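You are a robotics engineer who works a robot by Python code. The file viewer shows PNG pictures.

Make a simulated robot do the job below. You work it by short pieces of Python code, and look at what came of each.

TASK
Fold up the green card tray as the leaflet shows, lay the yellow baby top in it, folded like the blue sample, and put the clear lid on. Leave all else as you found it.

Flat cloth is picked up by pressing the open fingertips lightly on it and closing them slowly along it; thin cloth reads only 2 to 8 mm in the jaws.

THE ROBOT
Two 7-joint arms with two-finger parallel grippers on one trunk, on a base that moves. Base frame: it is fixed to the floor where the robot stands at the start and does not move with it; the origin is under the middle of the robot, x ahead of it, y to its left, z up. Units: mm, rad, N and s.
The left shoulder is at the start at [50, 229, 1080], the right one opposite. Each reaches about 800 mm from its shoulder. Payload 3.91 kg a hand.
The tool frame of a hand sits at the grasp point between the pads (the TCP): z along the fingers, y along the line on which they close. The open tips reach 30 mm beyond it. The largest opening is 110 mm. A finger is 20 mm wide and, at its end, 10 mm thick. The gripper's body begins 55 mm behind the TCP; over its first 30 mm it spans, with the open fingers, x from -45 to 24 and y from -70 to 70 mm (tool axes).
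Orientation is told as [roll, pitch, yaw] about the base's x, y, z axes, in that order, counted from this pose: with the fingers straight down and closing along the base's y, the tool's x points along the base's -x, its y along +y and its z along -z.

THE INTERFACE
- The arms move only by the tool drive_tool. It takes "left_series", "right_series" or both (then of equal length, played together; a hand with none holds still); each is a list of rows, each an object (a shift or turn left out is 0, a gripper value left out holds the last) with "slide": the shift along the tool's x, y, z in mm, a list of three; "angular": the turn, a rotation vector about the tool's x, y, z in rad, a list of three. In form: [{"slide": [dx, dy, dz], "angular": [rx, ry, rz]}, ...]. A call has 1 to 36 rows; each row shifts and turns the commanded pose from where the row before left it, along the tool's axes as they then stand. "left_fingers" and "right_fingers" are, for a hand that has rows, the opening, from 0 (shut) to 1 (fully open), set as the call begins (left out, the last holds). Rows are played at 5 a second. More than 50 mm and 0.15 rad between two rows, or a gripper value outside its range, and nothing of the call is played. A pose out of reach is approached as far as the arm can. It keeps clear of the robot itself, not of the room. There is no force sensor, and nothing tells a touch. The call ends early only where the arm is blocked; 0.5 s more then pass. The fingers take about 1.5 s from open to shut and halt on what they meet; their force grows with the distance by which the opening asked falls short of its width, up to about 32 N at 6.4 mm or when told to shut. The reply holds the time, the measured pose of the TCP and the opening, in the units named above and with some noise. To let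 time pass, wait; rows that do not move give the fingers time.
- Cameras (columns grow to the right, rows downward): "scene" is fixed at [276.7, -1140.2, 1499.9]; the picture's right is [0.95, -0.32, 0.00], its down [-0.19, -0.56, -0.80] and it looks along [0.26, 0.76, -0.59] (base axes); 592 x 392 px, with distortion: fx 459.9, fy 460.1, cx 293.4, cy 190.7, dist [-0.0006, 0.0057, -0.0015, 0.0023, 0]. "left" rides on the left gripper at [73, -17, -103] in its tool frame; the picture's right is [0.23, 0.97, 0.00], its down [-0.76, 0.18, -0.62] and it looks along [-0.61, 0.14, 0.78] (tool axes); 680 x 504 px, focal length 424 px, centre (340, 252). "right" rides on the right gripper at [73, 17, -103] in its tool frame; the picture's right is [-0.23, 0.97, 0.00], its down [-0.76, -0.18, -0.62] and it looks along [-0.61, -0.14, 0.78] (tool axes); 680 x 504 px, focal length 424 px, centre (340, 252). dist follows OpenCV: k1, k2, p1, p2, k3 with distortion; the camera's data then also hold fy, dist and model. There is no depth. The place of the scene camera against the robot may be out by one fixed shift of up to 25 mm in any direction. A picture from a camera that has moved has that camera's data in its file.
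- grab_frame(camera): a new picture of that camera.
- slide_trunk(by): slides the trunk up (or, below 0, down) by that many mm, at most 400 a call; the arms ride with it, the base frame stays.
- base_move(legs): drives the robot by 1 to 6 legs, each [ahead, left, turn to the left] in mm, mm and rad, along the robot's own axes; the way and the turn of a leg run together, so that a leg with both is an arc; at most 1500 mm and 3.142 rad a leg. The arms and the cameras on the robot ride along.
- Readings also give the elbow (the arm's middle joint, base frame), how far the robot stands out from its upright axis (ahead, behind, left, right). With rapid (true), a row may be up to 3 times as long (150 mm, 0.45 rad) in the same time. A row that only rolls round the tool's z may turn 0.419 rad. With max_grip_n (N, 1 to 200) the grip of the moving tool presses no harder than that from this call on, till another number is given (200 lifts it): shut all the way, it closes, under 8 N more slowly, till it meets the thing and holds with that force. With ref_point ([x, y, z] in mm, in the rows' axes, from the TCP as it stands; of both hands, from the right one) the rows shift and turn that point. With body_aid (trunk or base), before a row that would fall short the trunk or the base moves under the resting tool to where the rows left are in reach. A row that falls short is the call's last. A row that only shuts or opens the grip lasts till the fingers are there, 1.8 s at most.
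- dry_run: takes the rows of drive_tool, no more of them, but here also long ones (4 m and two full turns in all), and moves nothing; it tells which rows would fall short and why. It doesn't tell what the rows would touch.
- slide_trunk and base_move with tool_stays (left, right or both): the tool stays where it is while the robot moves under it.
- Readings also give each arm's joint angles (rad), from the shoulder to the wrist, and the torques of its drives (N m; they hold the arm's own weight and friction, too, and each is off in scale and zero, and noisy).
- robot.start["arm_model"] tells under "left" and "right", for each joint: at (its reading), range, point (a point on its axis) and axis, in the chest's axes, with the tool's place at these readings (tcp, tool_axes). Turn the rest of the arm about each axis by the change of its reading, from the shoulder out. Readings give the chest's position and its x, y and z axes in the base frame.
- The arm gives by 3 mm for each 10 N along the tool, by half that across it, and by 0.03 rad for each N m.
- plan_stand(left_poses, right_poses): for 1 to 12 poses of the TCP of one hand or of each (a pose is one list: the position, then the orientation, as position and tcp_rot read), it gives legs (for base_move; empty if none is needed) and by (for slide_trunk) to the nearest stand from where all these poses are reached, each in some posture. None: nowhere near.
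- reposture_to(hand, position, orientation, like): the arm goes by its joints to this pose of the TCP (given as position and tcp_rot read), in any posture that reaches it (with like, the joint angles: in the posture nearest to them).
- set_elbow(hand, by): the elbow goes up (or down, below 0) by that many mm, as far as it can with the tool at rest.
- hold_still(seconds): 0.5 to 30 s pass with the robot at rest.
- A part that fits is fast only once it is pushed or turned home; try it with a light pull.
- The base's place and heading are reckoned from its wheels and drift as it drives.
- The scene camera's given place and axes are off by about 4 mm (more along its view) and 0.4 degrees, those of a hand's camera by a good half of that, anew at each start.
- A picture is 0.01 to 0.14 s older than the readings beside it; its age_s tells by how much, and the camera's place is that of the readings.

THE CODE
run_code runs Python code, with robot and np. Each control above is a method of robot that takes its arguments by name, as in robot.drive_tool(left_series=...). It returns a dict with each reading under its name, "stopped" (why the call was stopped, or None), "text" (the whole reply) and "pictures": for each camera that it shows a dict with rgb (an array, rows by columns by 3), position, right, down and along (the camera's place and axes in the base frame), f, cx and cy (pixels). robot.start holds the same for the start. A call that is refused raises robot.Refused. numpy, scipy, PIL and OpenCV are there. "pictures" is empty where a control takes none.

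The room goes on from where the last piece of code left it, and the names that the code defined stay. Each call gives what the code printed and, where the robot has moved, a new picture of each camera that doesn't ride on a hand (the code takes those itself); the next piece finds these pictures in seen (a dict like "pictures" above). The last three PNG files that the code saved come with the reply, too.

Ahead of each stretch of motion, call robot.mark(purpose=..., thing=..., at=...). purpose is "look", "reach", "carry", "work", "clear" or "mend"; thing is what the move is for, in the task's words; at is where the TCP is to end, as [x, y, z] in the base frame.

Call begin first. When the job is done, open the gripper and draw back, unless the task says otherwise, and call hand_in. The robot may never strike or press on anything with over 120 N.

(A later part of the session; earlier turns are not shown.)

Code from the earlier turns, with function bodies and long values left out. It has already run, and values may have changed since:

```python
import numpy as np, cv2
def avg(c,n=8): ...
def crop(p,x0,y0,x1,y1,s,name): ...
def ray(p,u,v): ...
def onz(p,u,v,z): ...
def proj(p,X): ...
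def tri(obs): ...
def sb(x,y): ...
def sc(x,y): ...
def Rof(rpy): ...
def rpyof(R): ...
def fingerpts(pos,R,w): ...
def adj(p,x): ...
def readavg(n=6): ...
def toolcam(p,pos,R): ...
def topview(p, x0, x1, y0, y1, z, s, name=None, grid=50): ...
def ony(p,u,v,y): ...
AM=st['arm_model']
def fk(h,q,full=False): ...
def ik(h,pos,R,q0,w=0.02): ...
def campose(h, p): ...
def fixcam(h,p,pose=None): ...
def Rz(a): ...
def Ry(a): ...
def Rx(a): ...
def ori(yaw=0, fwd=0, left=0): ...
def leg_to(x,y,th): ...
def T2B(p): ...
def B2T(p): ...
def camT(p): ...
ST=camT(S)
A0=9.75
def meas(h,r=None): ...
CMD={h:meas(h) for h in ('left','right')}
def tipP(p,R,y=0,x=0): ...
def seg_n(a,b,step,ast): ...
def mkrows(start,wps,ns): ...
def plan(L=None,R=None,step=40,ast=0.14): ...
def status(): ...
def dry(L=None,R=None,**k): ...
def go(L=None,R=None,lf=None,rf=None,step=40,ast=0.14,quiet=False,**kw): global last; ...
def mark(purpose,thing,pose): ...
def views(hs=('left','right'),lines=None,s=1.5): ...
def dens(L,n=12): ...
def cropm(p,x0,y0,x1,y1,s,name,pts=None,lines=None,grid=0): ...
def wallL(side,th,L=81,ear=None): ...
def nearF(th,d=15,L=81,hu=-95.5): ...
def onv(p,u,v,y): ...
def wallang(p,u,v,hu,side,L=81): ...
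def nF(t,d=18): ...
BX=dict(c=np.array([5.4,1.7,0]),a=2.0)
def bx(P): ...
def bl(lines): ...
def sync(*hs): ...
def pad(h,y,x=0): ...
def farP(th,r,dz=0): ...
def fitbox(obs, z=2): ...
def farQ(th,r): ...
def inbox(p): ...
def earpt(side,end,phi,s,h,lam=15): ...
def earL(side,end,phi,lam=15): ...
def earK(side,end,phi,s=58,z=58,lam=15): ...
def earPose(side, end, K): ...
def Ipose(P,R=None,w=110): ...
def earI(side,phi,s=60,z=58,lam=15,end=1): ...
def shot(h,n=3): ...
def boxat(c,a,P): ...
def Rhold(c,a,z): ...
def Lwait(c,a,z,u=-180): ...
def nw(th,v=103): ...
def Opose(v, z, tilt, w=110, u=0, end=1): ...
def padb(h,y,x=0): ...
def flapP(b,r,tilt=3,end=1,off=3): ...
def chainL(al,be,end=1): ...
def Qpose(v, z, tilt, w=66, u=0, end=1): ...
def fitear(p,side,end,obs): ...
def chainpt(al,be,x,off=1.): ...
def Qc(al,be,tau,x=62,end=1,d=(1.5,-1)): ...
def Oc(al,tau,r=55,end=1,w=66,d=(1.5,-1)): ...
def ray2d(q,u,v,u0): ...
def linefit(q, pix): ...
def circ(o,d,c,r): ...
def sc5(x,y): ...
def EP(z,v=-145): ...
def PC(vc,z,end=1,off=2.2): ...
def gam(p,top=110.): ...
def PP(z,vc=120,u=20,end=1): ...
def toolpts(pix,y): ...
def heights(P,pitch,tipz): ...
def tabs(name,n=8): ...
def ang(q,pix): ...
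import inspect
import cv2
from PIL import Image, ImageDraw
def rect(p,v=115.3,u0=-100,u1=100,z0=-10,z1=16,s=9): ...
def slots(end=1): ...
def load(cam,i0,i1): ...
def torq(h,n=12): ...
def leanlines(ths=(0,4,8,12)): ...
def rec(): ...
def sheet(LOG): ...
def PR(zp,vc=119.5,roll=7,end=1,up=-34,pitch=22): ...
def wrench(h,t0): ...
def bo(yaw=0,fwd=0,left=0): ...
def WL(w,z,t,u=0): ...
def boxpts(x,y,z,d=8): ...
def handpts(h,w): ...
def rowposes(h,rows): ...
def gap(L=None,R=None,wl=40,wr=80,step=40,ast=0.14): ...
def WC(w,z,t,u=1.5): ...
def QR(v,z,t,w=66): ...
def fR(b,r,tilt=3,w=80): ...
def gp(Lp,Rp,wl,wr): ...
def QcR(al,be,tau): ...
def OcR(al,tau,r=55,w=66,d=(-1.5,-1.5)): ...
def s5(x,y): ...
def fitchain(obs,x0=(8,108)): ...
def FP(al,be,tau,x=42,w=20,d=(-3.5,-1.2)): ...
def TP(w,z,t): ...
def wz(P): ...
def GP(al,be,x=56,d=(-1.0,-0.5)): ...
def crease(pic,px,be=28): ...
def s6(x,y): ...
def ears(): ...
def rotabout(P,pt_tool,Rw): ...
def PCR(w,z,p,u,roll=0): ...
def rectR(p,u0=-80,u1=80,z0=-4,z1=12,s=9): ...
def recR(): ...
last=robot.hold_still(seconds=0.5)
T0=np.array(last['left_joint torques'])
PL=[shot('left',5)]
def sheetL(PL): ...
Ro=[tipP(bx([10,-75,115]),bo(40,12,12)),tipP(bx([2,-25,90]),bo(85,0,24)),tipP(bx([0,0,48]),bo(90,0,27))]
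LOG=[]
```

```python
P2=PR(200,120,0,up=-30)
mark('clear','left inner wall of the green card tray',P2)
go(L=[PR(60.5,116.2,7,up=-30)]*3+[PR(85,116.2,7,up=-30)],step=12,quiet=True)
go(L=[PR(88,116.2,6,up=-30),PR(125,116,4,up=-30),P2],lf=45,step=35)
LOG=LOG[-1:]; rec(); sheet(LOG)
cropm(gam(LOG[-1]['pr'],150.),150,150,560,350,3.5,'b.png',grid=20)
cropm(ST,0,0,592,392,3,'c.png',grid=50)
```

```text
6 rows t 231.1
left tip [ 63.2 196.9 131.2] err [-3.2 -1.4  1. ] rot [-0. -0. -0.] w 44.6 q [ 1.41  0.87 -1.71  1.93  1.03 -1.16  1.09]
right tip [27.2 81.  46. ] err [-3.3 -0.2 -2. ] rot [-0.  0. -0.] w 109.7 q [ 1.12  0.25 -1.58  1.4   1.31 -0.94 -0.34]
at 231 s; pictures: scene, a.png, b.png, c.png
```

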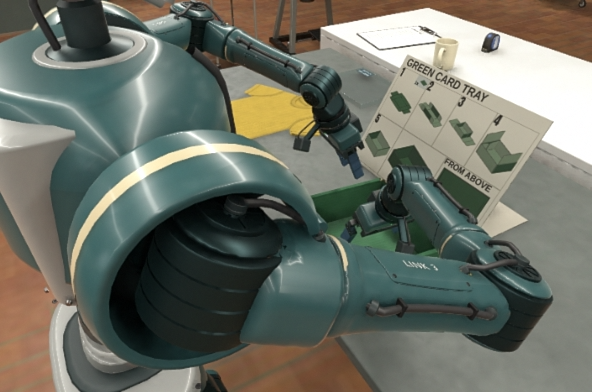

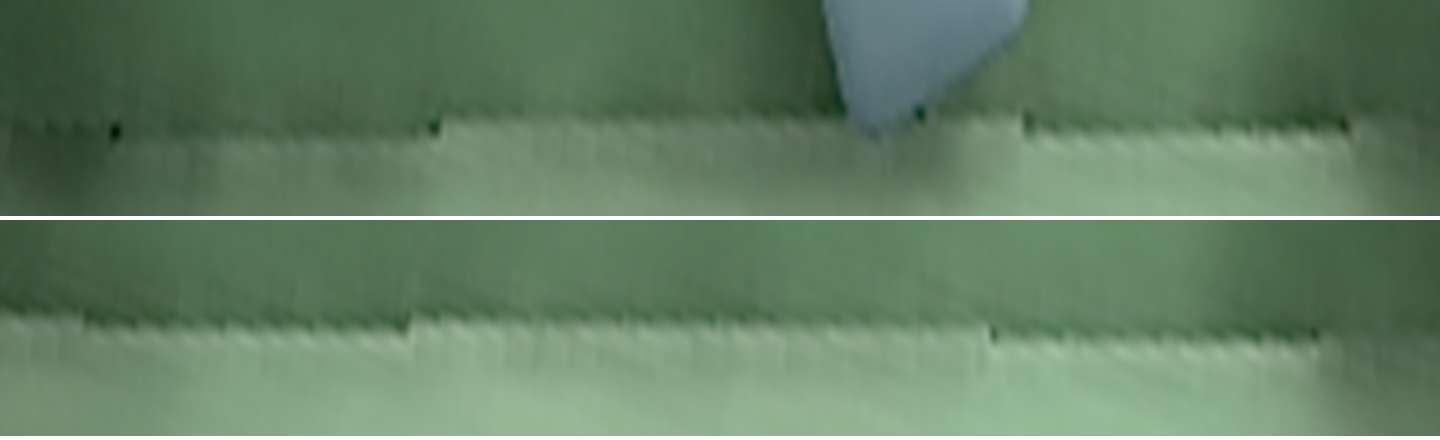

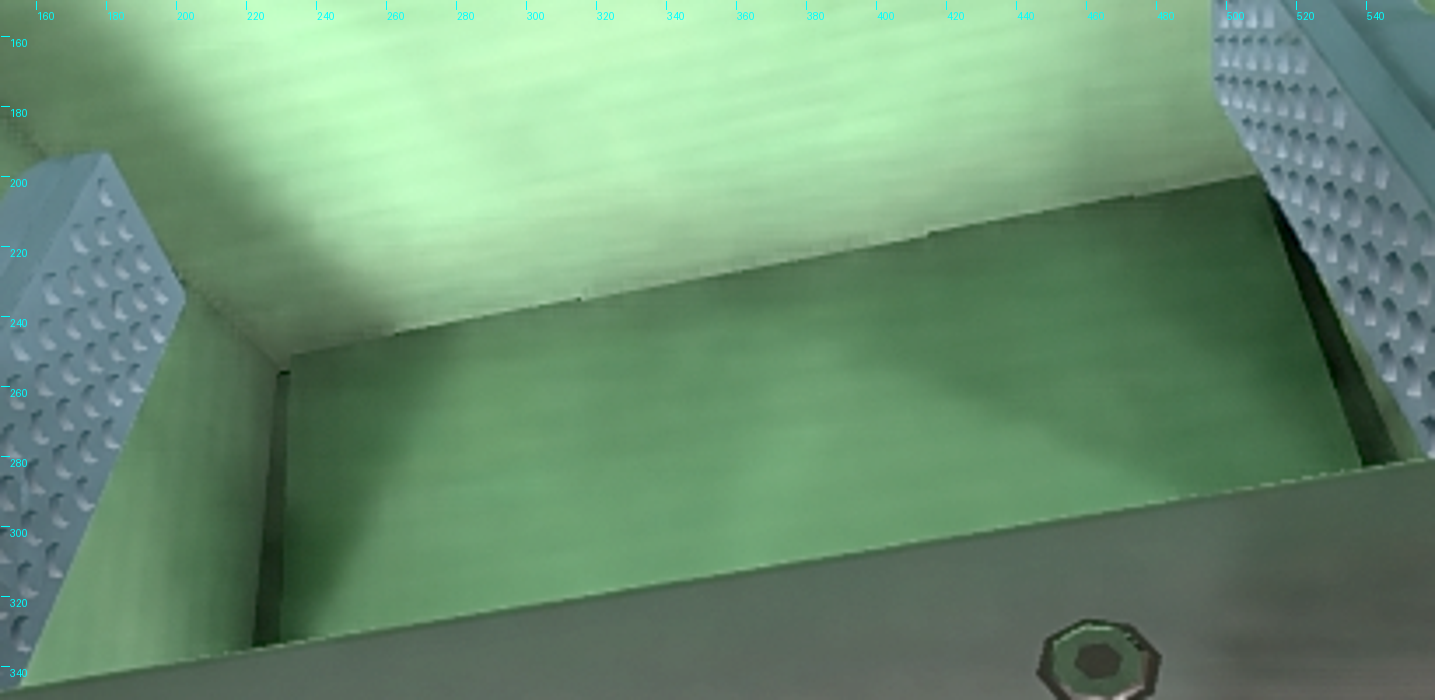

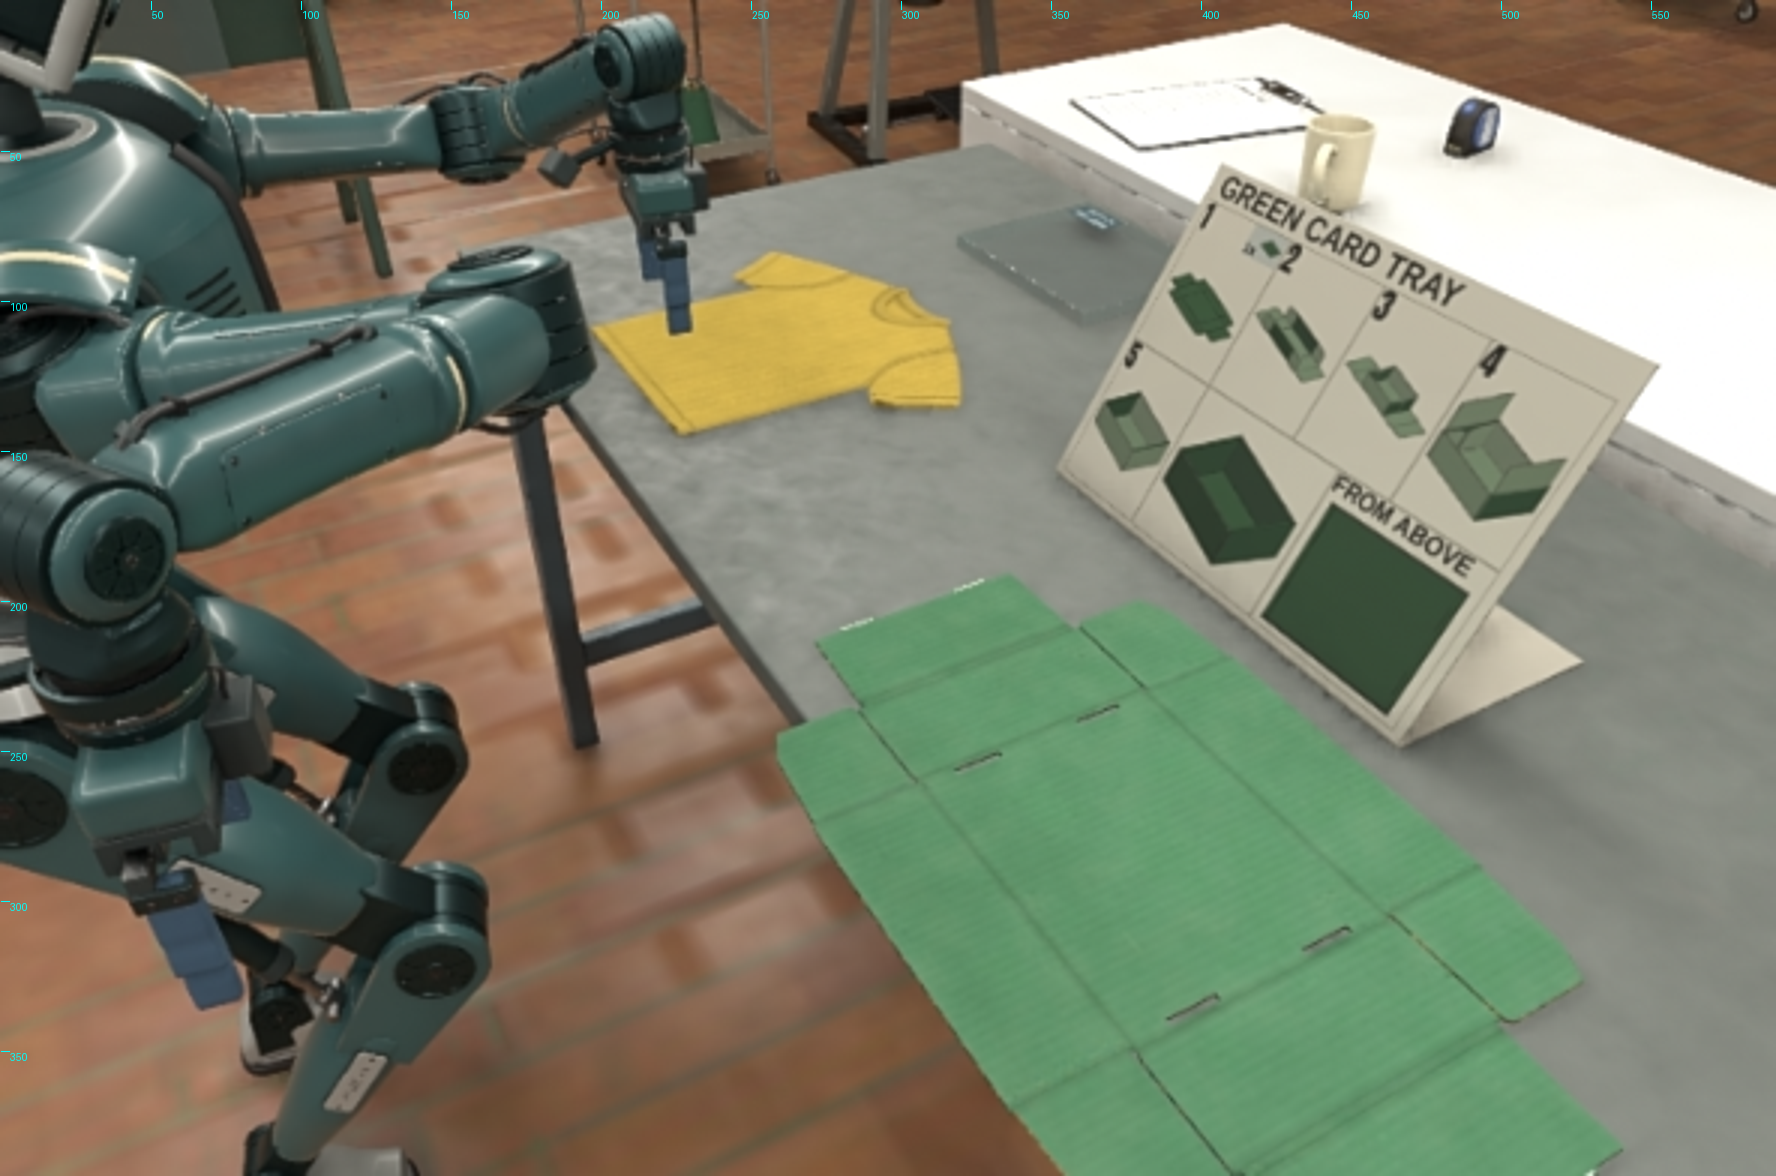

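```python
print(B2T(np.r_[last['robot x, y, heading'][:2],820]))
BOX0=dict(BX)
Rw=[tipP([28,70,130],ori(80,5,20)),tipP([30,-30,200],ori(35,15,8)),tipP([30,-150,230],ori(0,22,0))]
Lw=[tipP([45,175,190],ori(0,22,0)),tipP([30,140,230],ori(0,22,0))]
print(gap(Lw,Rw,45,110))
tgt=T2B([-434,778,0]); print(tgt,leg_to(tgt[0],tgt[1],np.radians(A0)))
```

```text
[-433.38   -4.18    0.  ]
[54, 43, 35, 40, 41, 42, 46, 52, 58, 74, 92, 110, 129, 148]
[ 97.63 105.28 820.  ] [2.052809817649603, 782.1793480099277, -0.006830397930552873]
at 231 s; pictures: none, as the robot has not moved
```

```python
robot.mark(purpose='reach',thing='yellow baby top',at=T2B([30,780,260]).round(1).tolist())
go(L=Lw,R=Rw,lf=40,rf=40,quiet=True)
off={h:(CMD[h][0]-meas(h)[0]) for h in CMD}
last=robot.base_move(legs=[leg_to(tgt[0],tgt[1],np.radians(A0))]); print(last['stopped'],last['robot x, y, heading'])
sync('left','right'); status()
V=views(); S2=shot('scene',10); cropm(S2,150,30,420,200,6,'c.png',grid=20)
```

```text
None [96.2, 107.5, 0.176]
left tip [ 24.9 921.3 230.6] err [0. 0. 0.] rot [0. 0. 0.] w 39.5 q [ 1.58  0.75 -1.6   2.08  1.2  -1.46  1.35]
right tip [ 26.9 629.5 230.6] err [0. 0. 0.] rot [0. 0. 0.] w 40.0 q [ 1.44  0.79 -1.44  2.1   1.14 -1.54  1.29]
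at 242 s; pictures: scene, a.png, b.png, c.png
```

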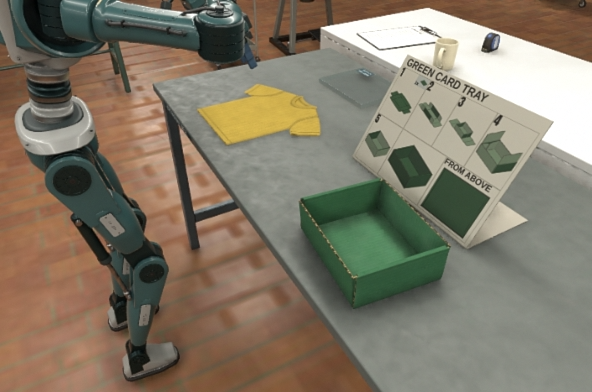

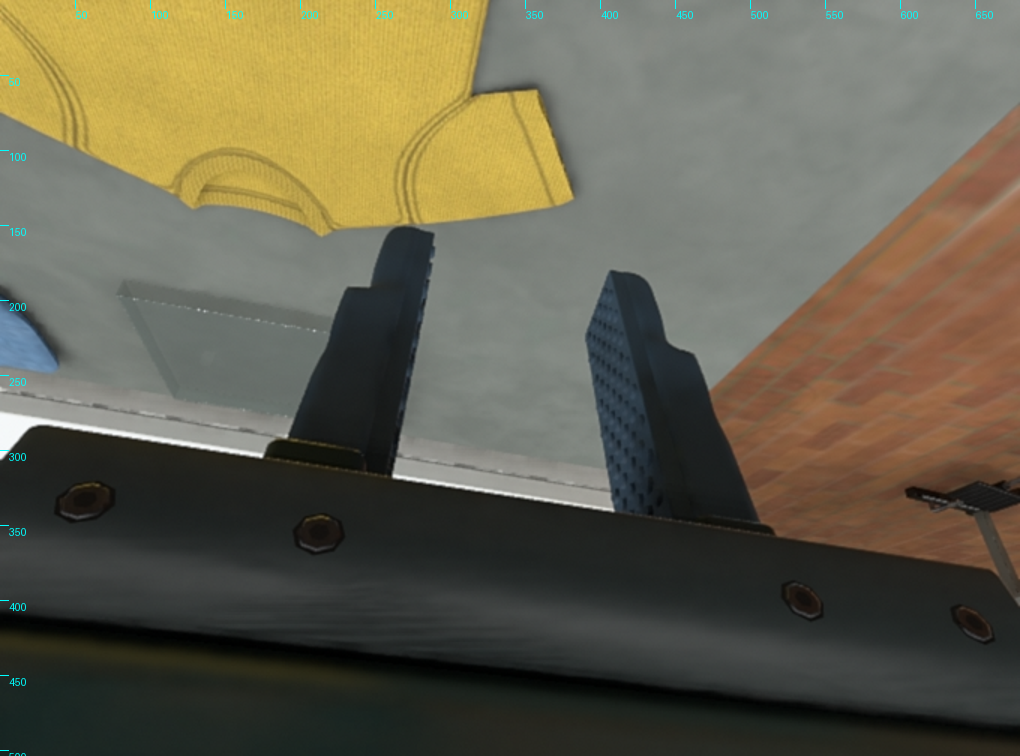

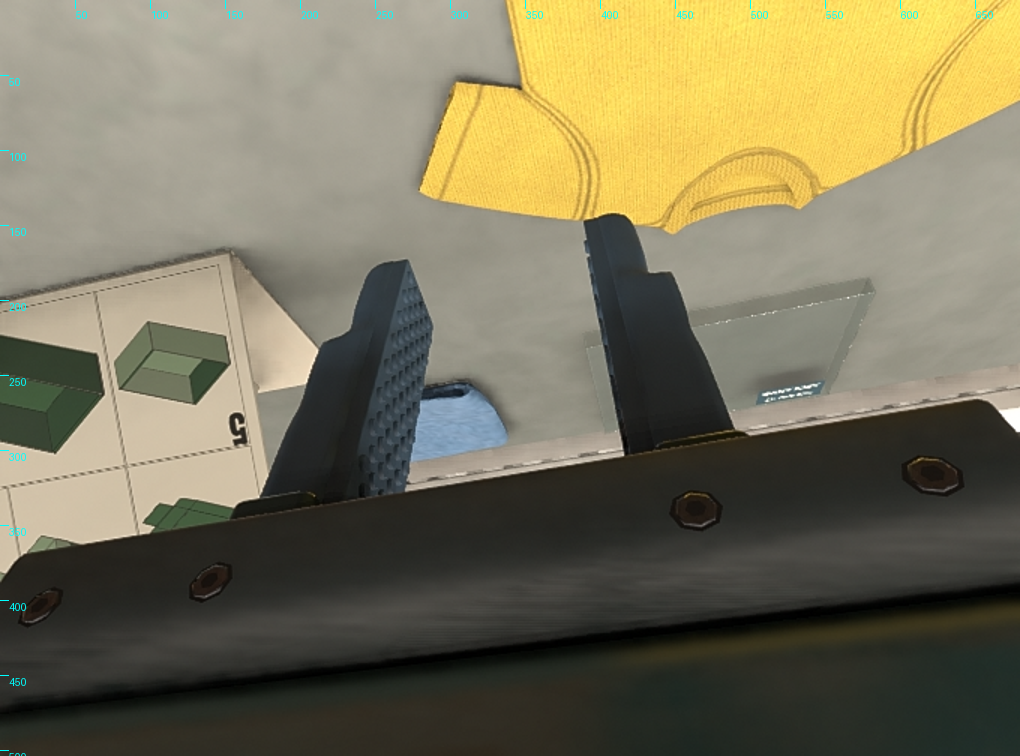

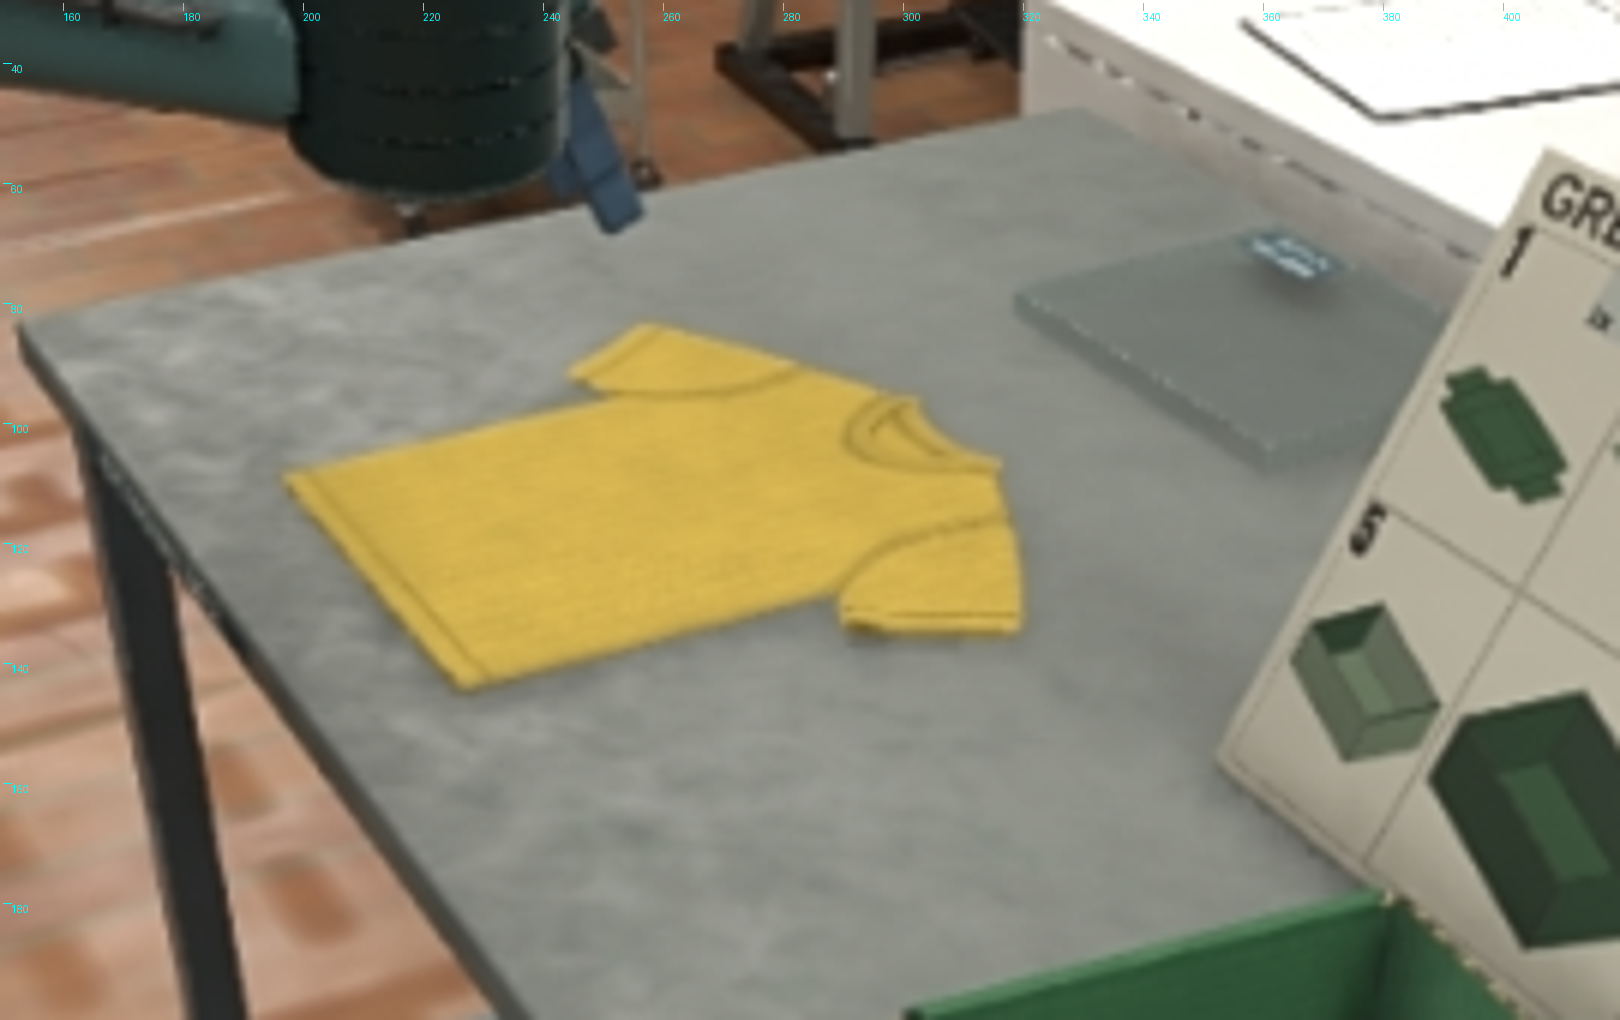

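```python
pl,pr=shot('left',10),shot('right',10)
cropm(pr,230,220,380,330,9,'a.png',grid=10)
print(onz(pr,338,295,10),onz(pr,315,257,10),onz(pr,283,258,10),onz(pl,38,247,10),onz(pl,0,190,10))
topview(pl,100,620,380,1080,2,1.6,'b.png',grid=50); topview(pr,100,620,380,1080,2,1.6,'c.png',grid=50)
```

```text
[609.15 526.48  10.  ] [457.57 522.89  10.  ] [443.25 476.95  10.  ] [604.17 521.5   10.  ] [444.2  532.91  10.  ]
at 242 s; pictures: a.png, b.png, c.png
```

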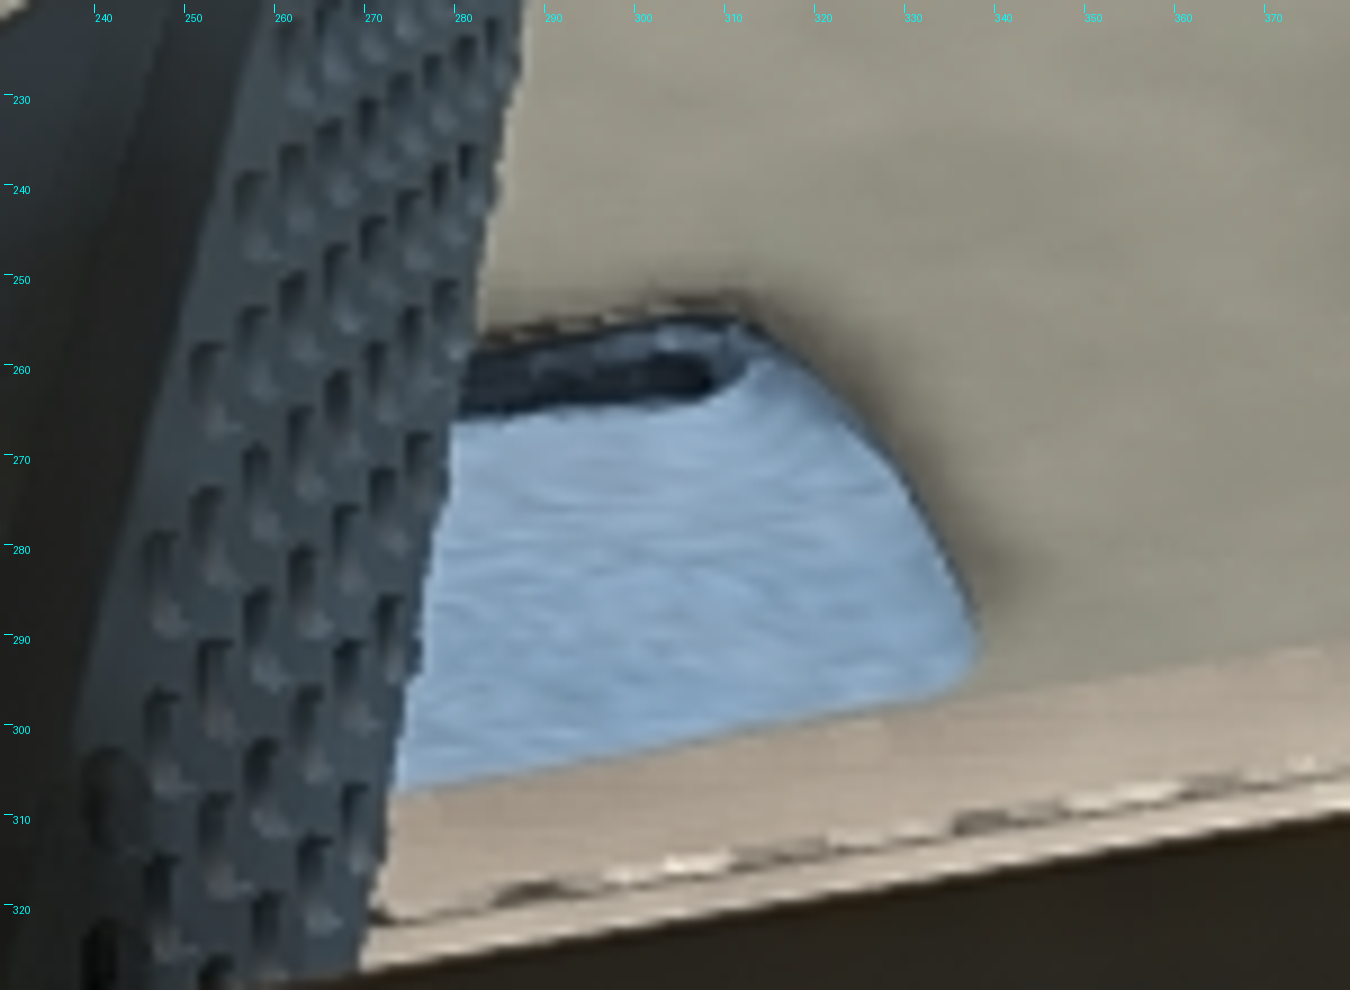

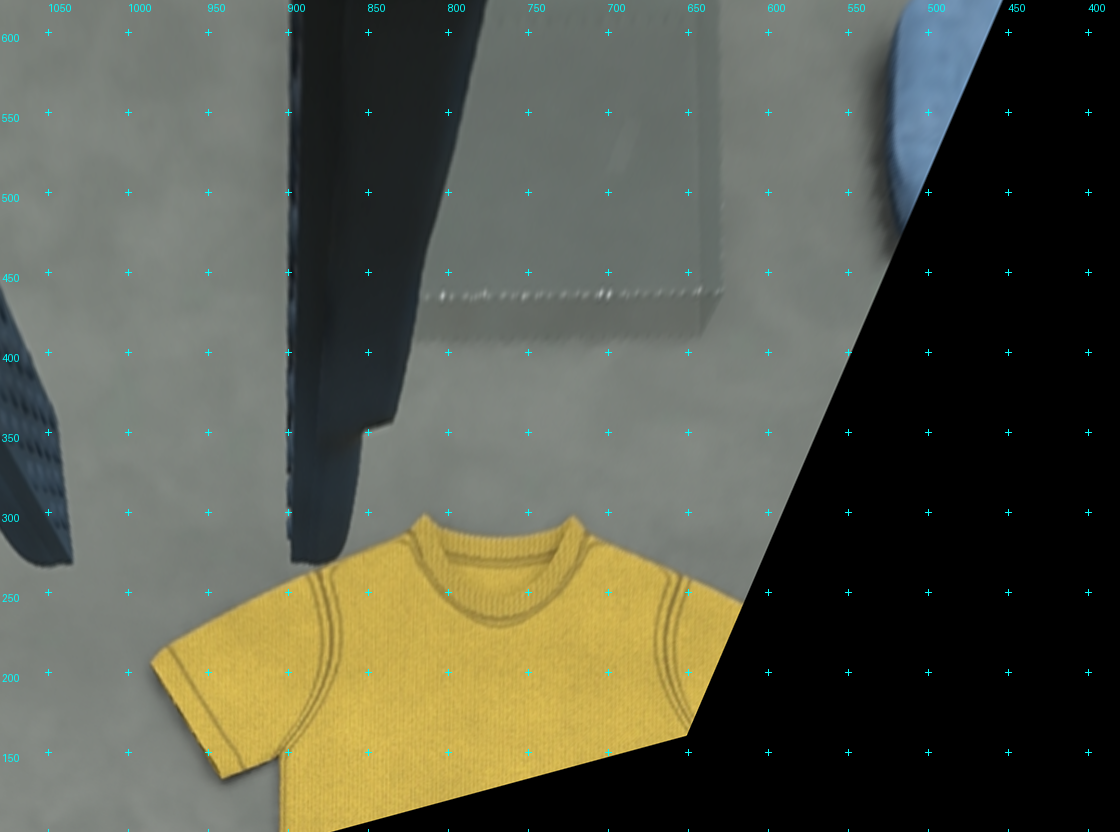

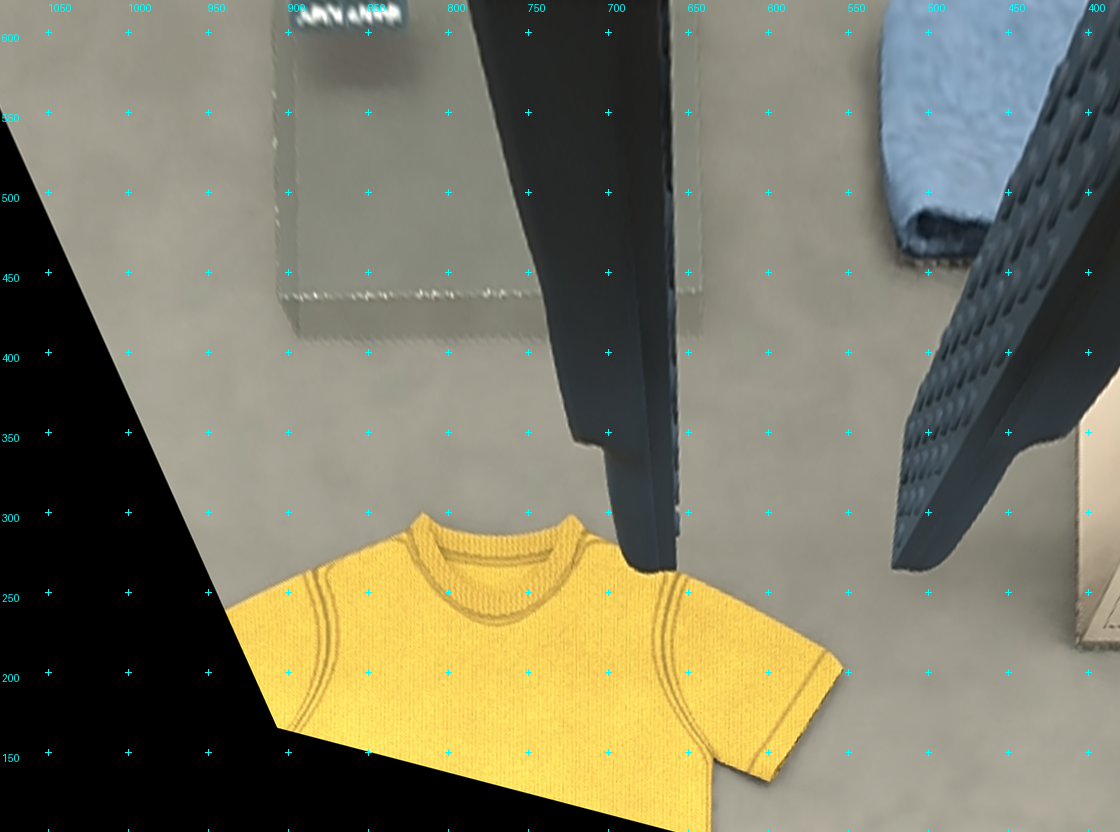

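```python
Rw=[tipP([220,585,225],ori(-5,24,0)),tipP([420,520,190],ori(-12,22,0))]
dry(R=Rw)
print(last['right_elbow'],B2T(last['right_elbow']),B2T(last['chest position']))
print(tri([(shot('scene',3),406.5,54.5),(pr,0,0)]) if False else '')
q=S2; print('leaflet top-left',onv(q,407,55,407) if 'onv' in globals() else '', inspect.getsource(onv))
```

```text
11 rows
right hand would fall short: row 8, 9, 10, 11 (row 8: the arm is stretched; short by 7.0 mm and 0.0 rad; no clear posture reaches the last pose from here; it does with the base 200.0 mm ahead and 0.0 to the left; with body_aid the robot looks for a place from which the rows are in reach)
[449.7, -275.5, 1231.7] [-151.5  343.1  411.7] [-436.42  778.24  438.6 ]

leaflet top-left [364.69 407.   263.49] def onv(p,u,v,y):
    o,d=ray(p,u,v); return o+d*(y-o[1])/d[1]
at 242 s; pictures: scene
```

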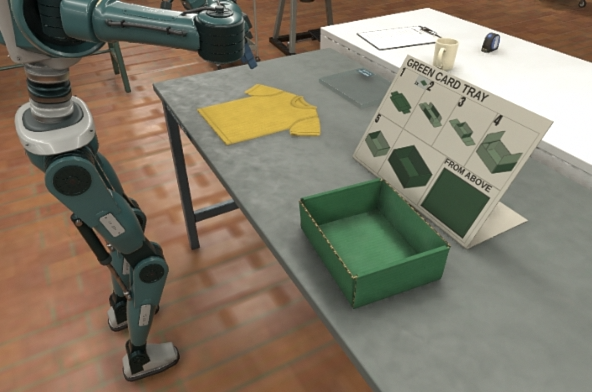

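```python
cropm(S2,0,60,260,392,4,'a.png',grid=20)
for px in ((92,110),(96,140),(108,160),(122,190),(140,222),(160,248),(168,268),(178,355)):
    print(px,onv(S2,*px,700).round(),onv(S2,*px,778).round())
print(last['stands out'])
m=AM['right']; print(np.round(m['point']),np.round(m['tcp']))
```

```text
(92, 110) [-386.  700.  163.] [-381.  778.  127.]
(96, 140) [-397.  700.   79.] [-393.  778.   38.]
(108, 160) [-382.  700.   12.] [-377.  778.  -33.]
(122, 190) [-367.  700.  -94.] [-362.  778. -146.]
(140, 222) [-342.  700. -224.] [-334.  778. -285.]
(160, 248) [-302.  700. -351.] [-292.  778. -420.]
(168, 268) [-292.  700. -448.] [-281.  778. -525.]
(178, 355) [-330.  700. -919.] [ -321.   778. -1027.]
[473.0, 295.0, 484.0, 498.0]
[[  50. -165.    0.]
 [  50. -229.    0.]
 [ 136. -262.   17.]
 [ 327. -355.   61.]
 [ 275. -436.   79.]
 [ 132. -580.  106.]
 [ 132. -580.   51.]] [ 132. -580.  -84.]
at 242 s; pictures: a.png
```

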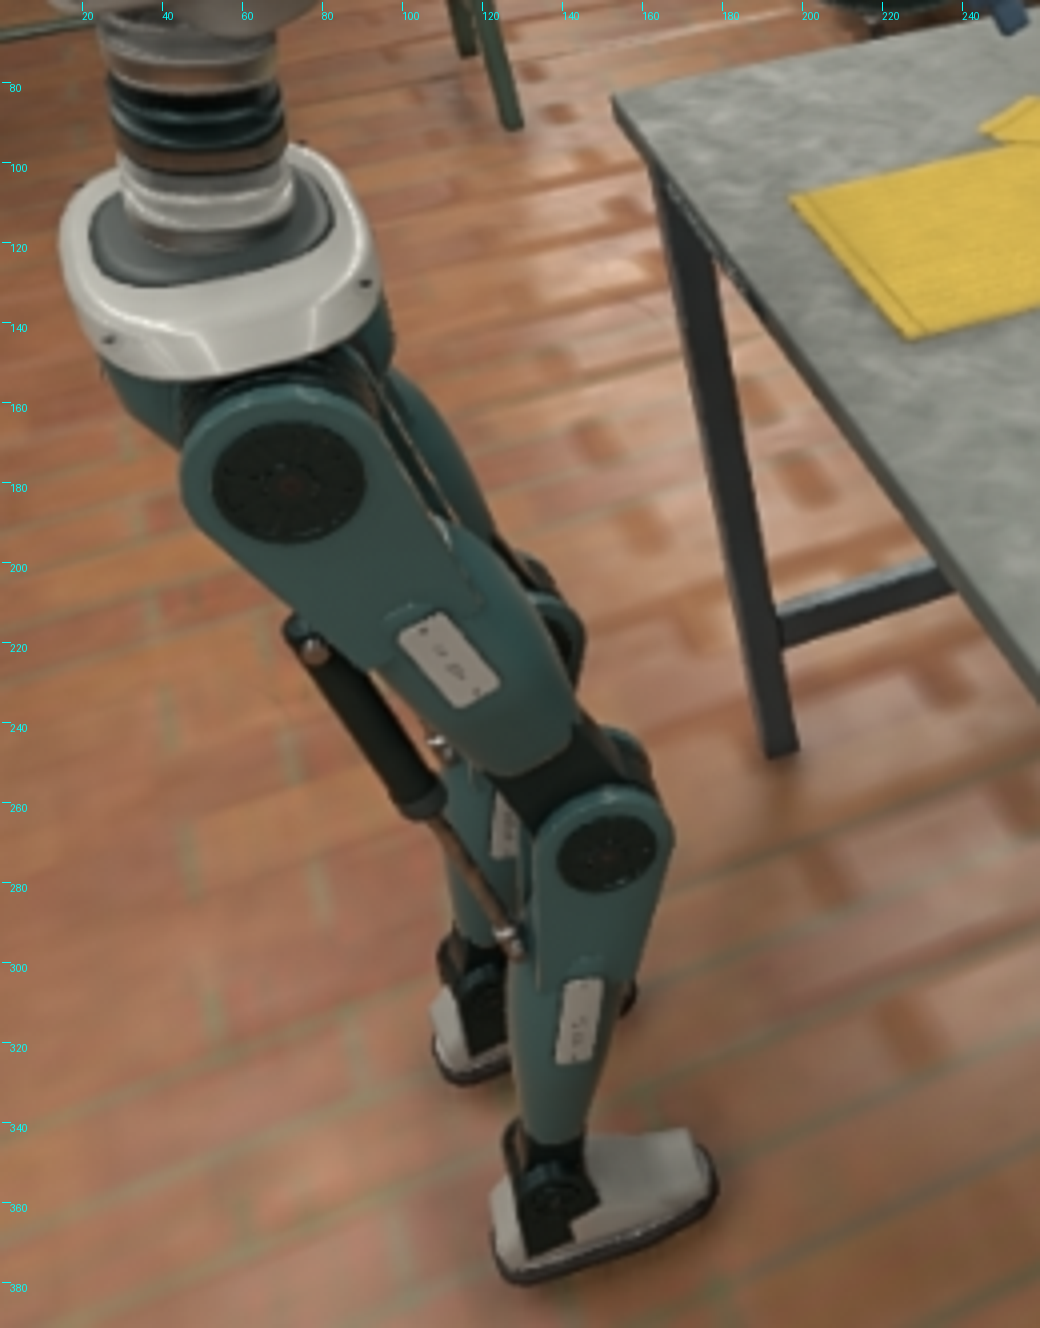

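```python
def bmove(u,v,th=None):
    global last
    t=T2B([u,v,0]); b0=last['robot x, y, heading']; ob={h:(meas(h)[1].T@(CMD[h][0]-meas(h)[0]),meas(h)[1].T@CMD[h][1]) for h in CMD}
    last=robot.base_move(legs=[leg_to(t[0],t[1],np.radians(A0) if th is None else th)]); print(last['stopped'],last['robot x, y, heading'],B2T(np.r_[last['robot x, y, heading'][:2],820]).round(1))
    for h in CMD: p,R=meas(h); CMD[h]=(p+R@ob[h][0],R@ob[h][1])
for h in CMD: CMD[h]=(CMD[h][0]+[2.5,0.5,0],CMD[h][1])
robot.mark(purpose='look',thing='blue sample',at=T2B([385,530,210]).round(1).tolist())
bmove(-320,772)
Rw=[tipP([270,575,215],ori(-6,24,0)),tipP([385,530,185],ori(-14,26,0))]
dry(R=Rw)
```

```text
None [206.9, 117.3, 0.173] [-324.3  771.3    0. ]
8 rows
every row is in reach
at 244 s; pictures: scene
```

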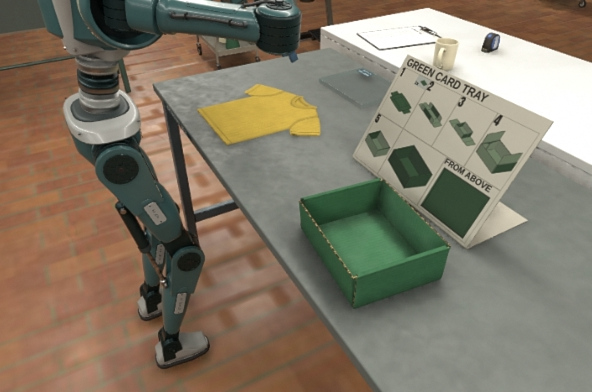

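```python
go(R=Rw,rf=110)
pr=shot('right',12); SAMP=pr
cropm(pr,0,0,680,504,1.5,'a.png',grid=50)
im=Image.fromarray(pr['rgb'][20:330,130:520]).rotate(180).resize((1560,1240),Image.BICUBIC); im.save('b.png')
topview(pr,400,660,300,580,15,4.5,'c.png',grid=20)
```

```text
8 rows t 245.7
left tip [142.6 908.8 230.8] err [-2.6 -0.6  0.5] rot [-0. -0.  0.] w 39.5 q [ 1.58  0.75 -1.6   2.08  1.2  -1.46  1.35]
right tip [380.9 527.9 184.2] err [-4.  -2.1 -0.8] rot [-0.  0.  0.] w 109.9 q [ 1.38  0.49 -1.37  0.97  1.16 -1.16  0.75]
at 246 s; pictures: scene, a.png, b.png, c.png
```

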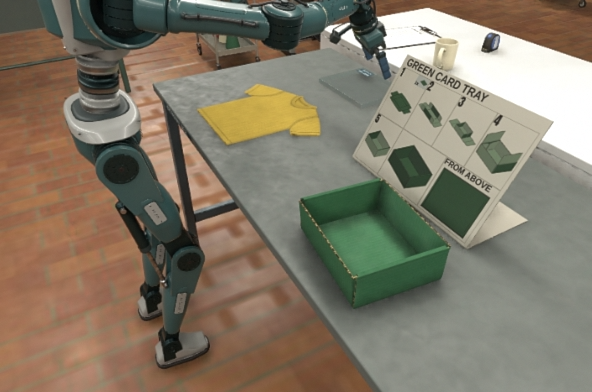

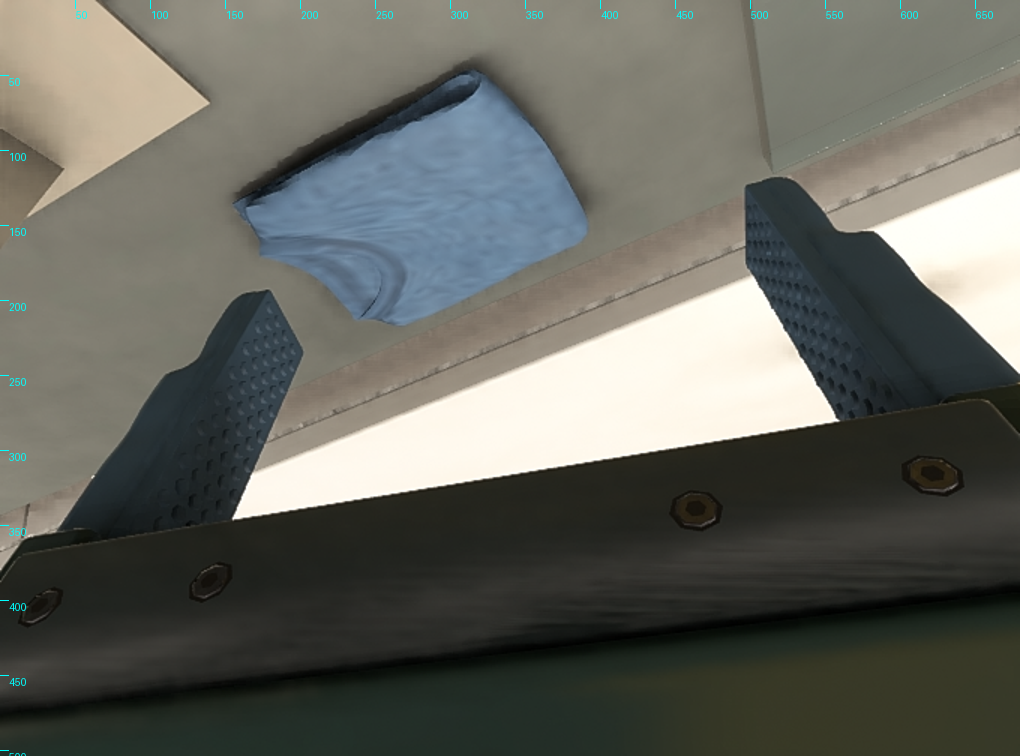

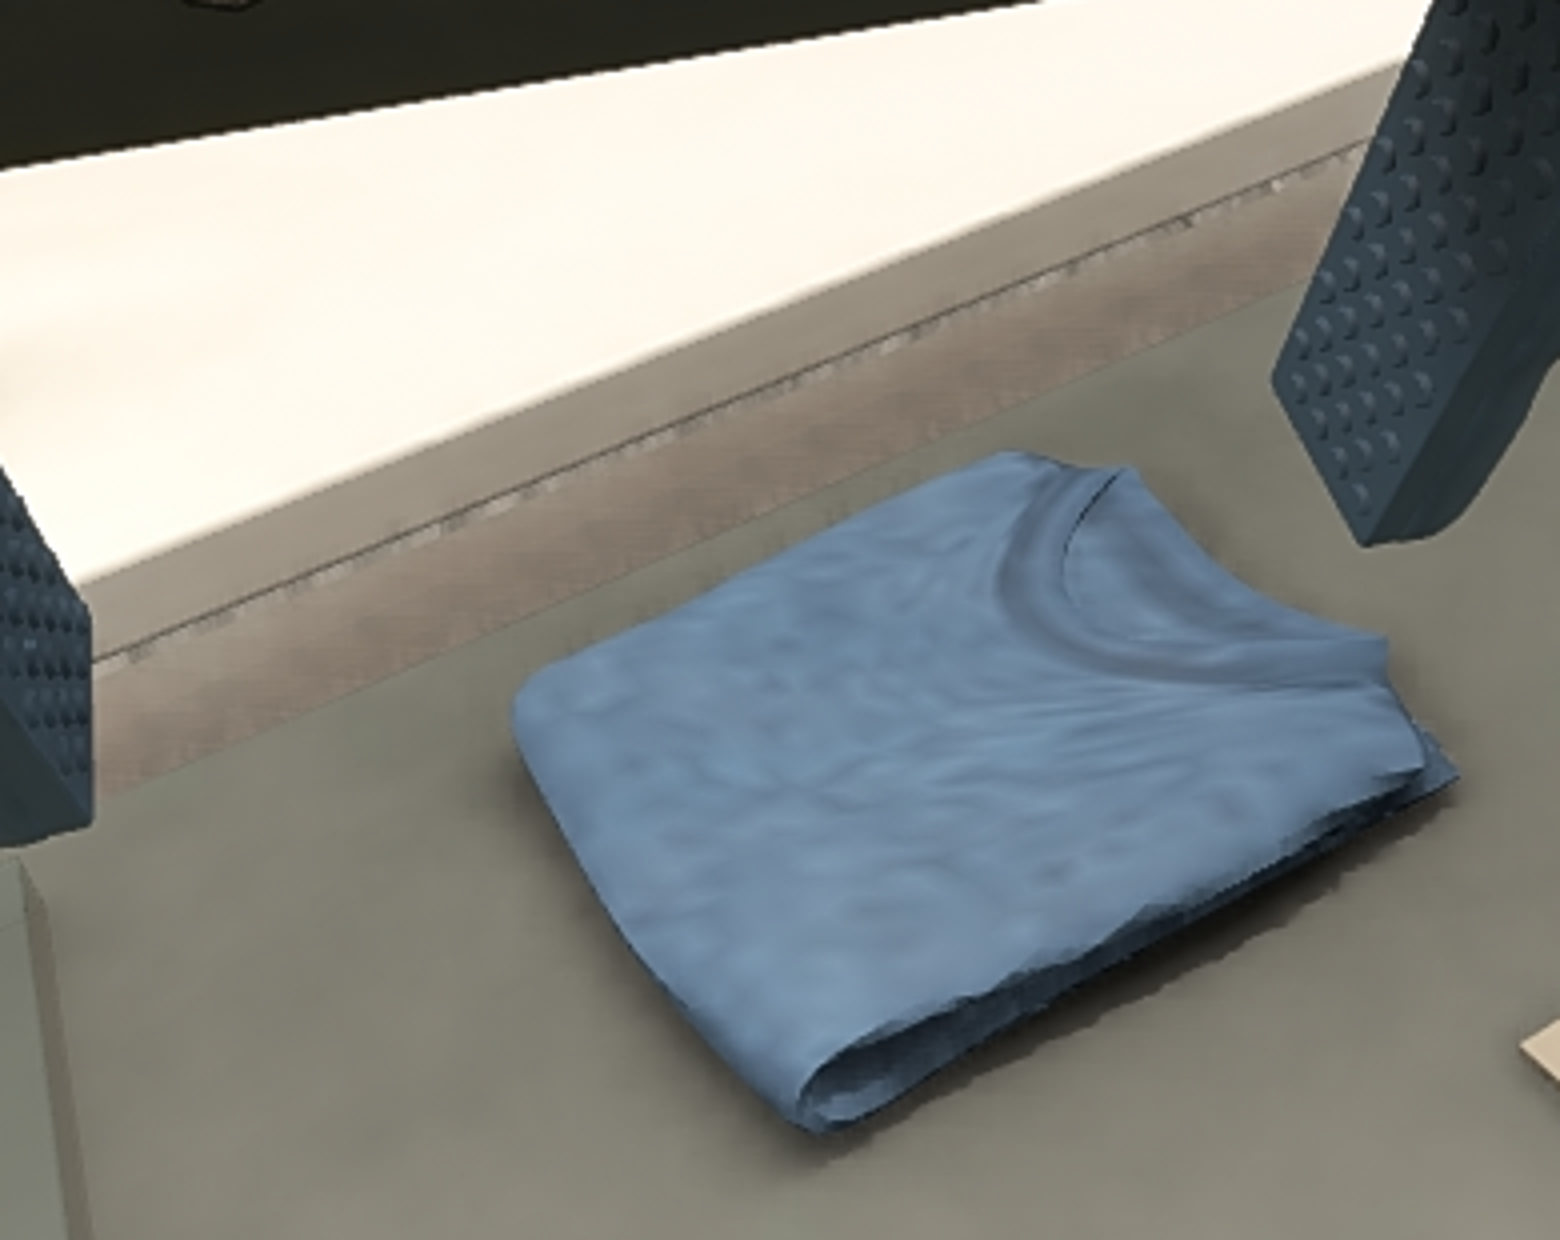

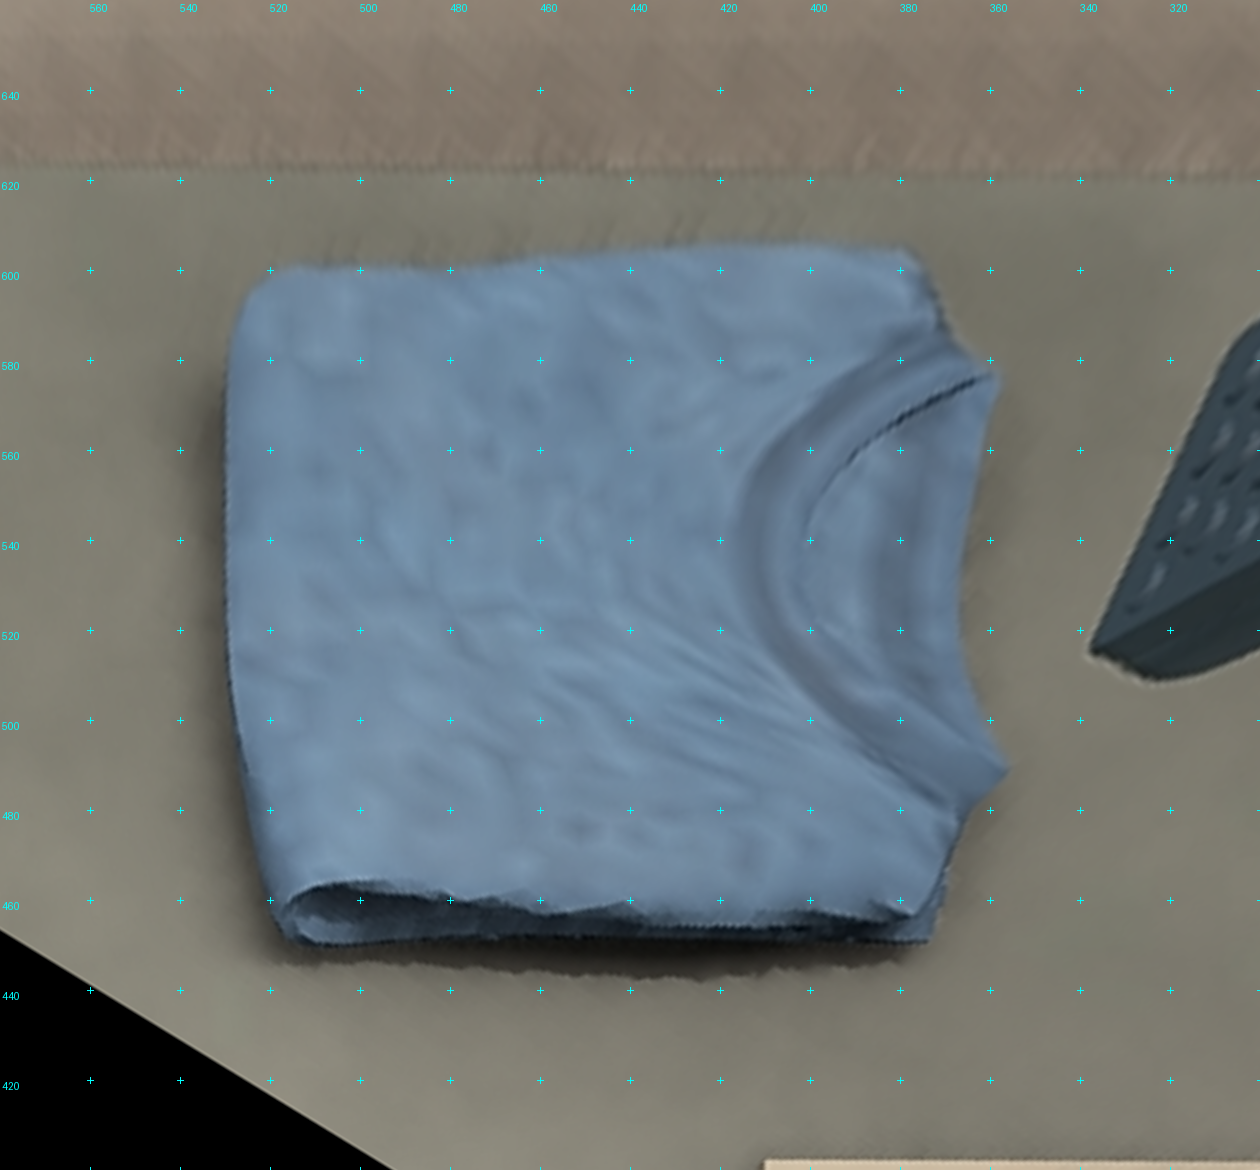

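```python
print(np.round(AM['right']['range'],2))
for nm,px in dict(hemL=(197.3,109),hemR=(227,144),armR=(289.3,128),cuffR1=(289.5,134),cuffR2=(319.5,134.5),colR=(316,106),colL=(302,95.5),cuffL1=(244,91.5),cuffL2=(257,83)).items(): print(nm,onz(S2,*px,2).round())
VC=769
def CP(u,v,z,yaw,fwd=0,left=0): return tipP([u,v,z],ori(yaw,fwd,left))
def both(u,d,z,yaw=90,fwd=0,lean=0): return CP(u,VC+d,z,-yaw,fwd,-lean),CP(u,VC-d,z,yaw,fwd,lean)
def two(seq): return dict(L=[s[0] for s in seq],R=[s[1] for s in seq])
seq=[both(250,105,90,80),both(252,100,0,80),both(262,99,120,88,5),both(290,99,250,92,20),both(312,99,355,92,35),both(295,99,318,92,33),both(130,99,160,92,28),both(-44,99,18,92,25)]
W,a,n=plan(**two(seq),step=100,ast=0.3); print(n); print(robot.dry_run(**a)['text'])
```

```text
[[-1.15  2.97]
 [-0.4   2.57]
 [-2.57  2.57]
 [ 0.03  2.51]
 [-2.86  2.86]
 [-2.01  2.01]
 [-3.    3.  ]]
hemL [-59. 896.   2.]
hemR [-60. 639.   2.]
armR [144. 635.   2.]
cuffR1 [127. 602.   2.]
cuffR2 [204. 556.   2.]
colR [294. 725.   2.]
colL [294. 818.   2.]
cuffL1 [132. 947.   2.]
cuffL2 [204. 991.   2.]
20
every row is in reach
at 246 s; pictures: scene
```

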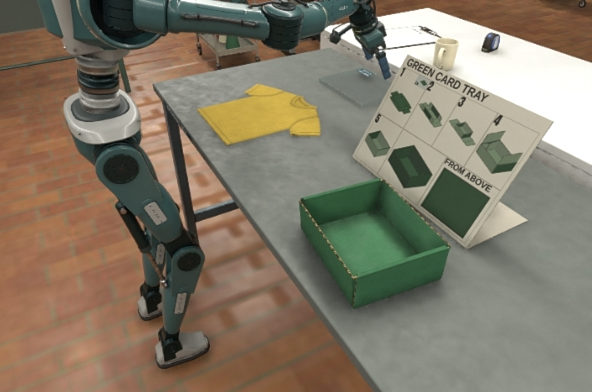

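```python
status()
p=shot('scene',1)
```

```text
left tip [142.6 908.8 230.8] err [-2.6 -0.6  0.5] rot [-0. -0.  0.] w 39.5 q [ 1.58  0.75 -1.6   2.08  1.2  -1.46  1.35]
right tip [380.9 527.9 184.2] err [-4.  -2.1 -0.8] rot [-0.  0.  0.] w 109.9 q [ 1.38  0.49 -1.37  0.97  1.16 -1.16  0.75]
at 246 s; pictures: none, as the robot has not moved
```

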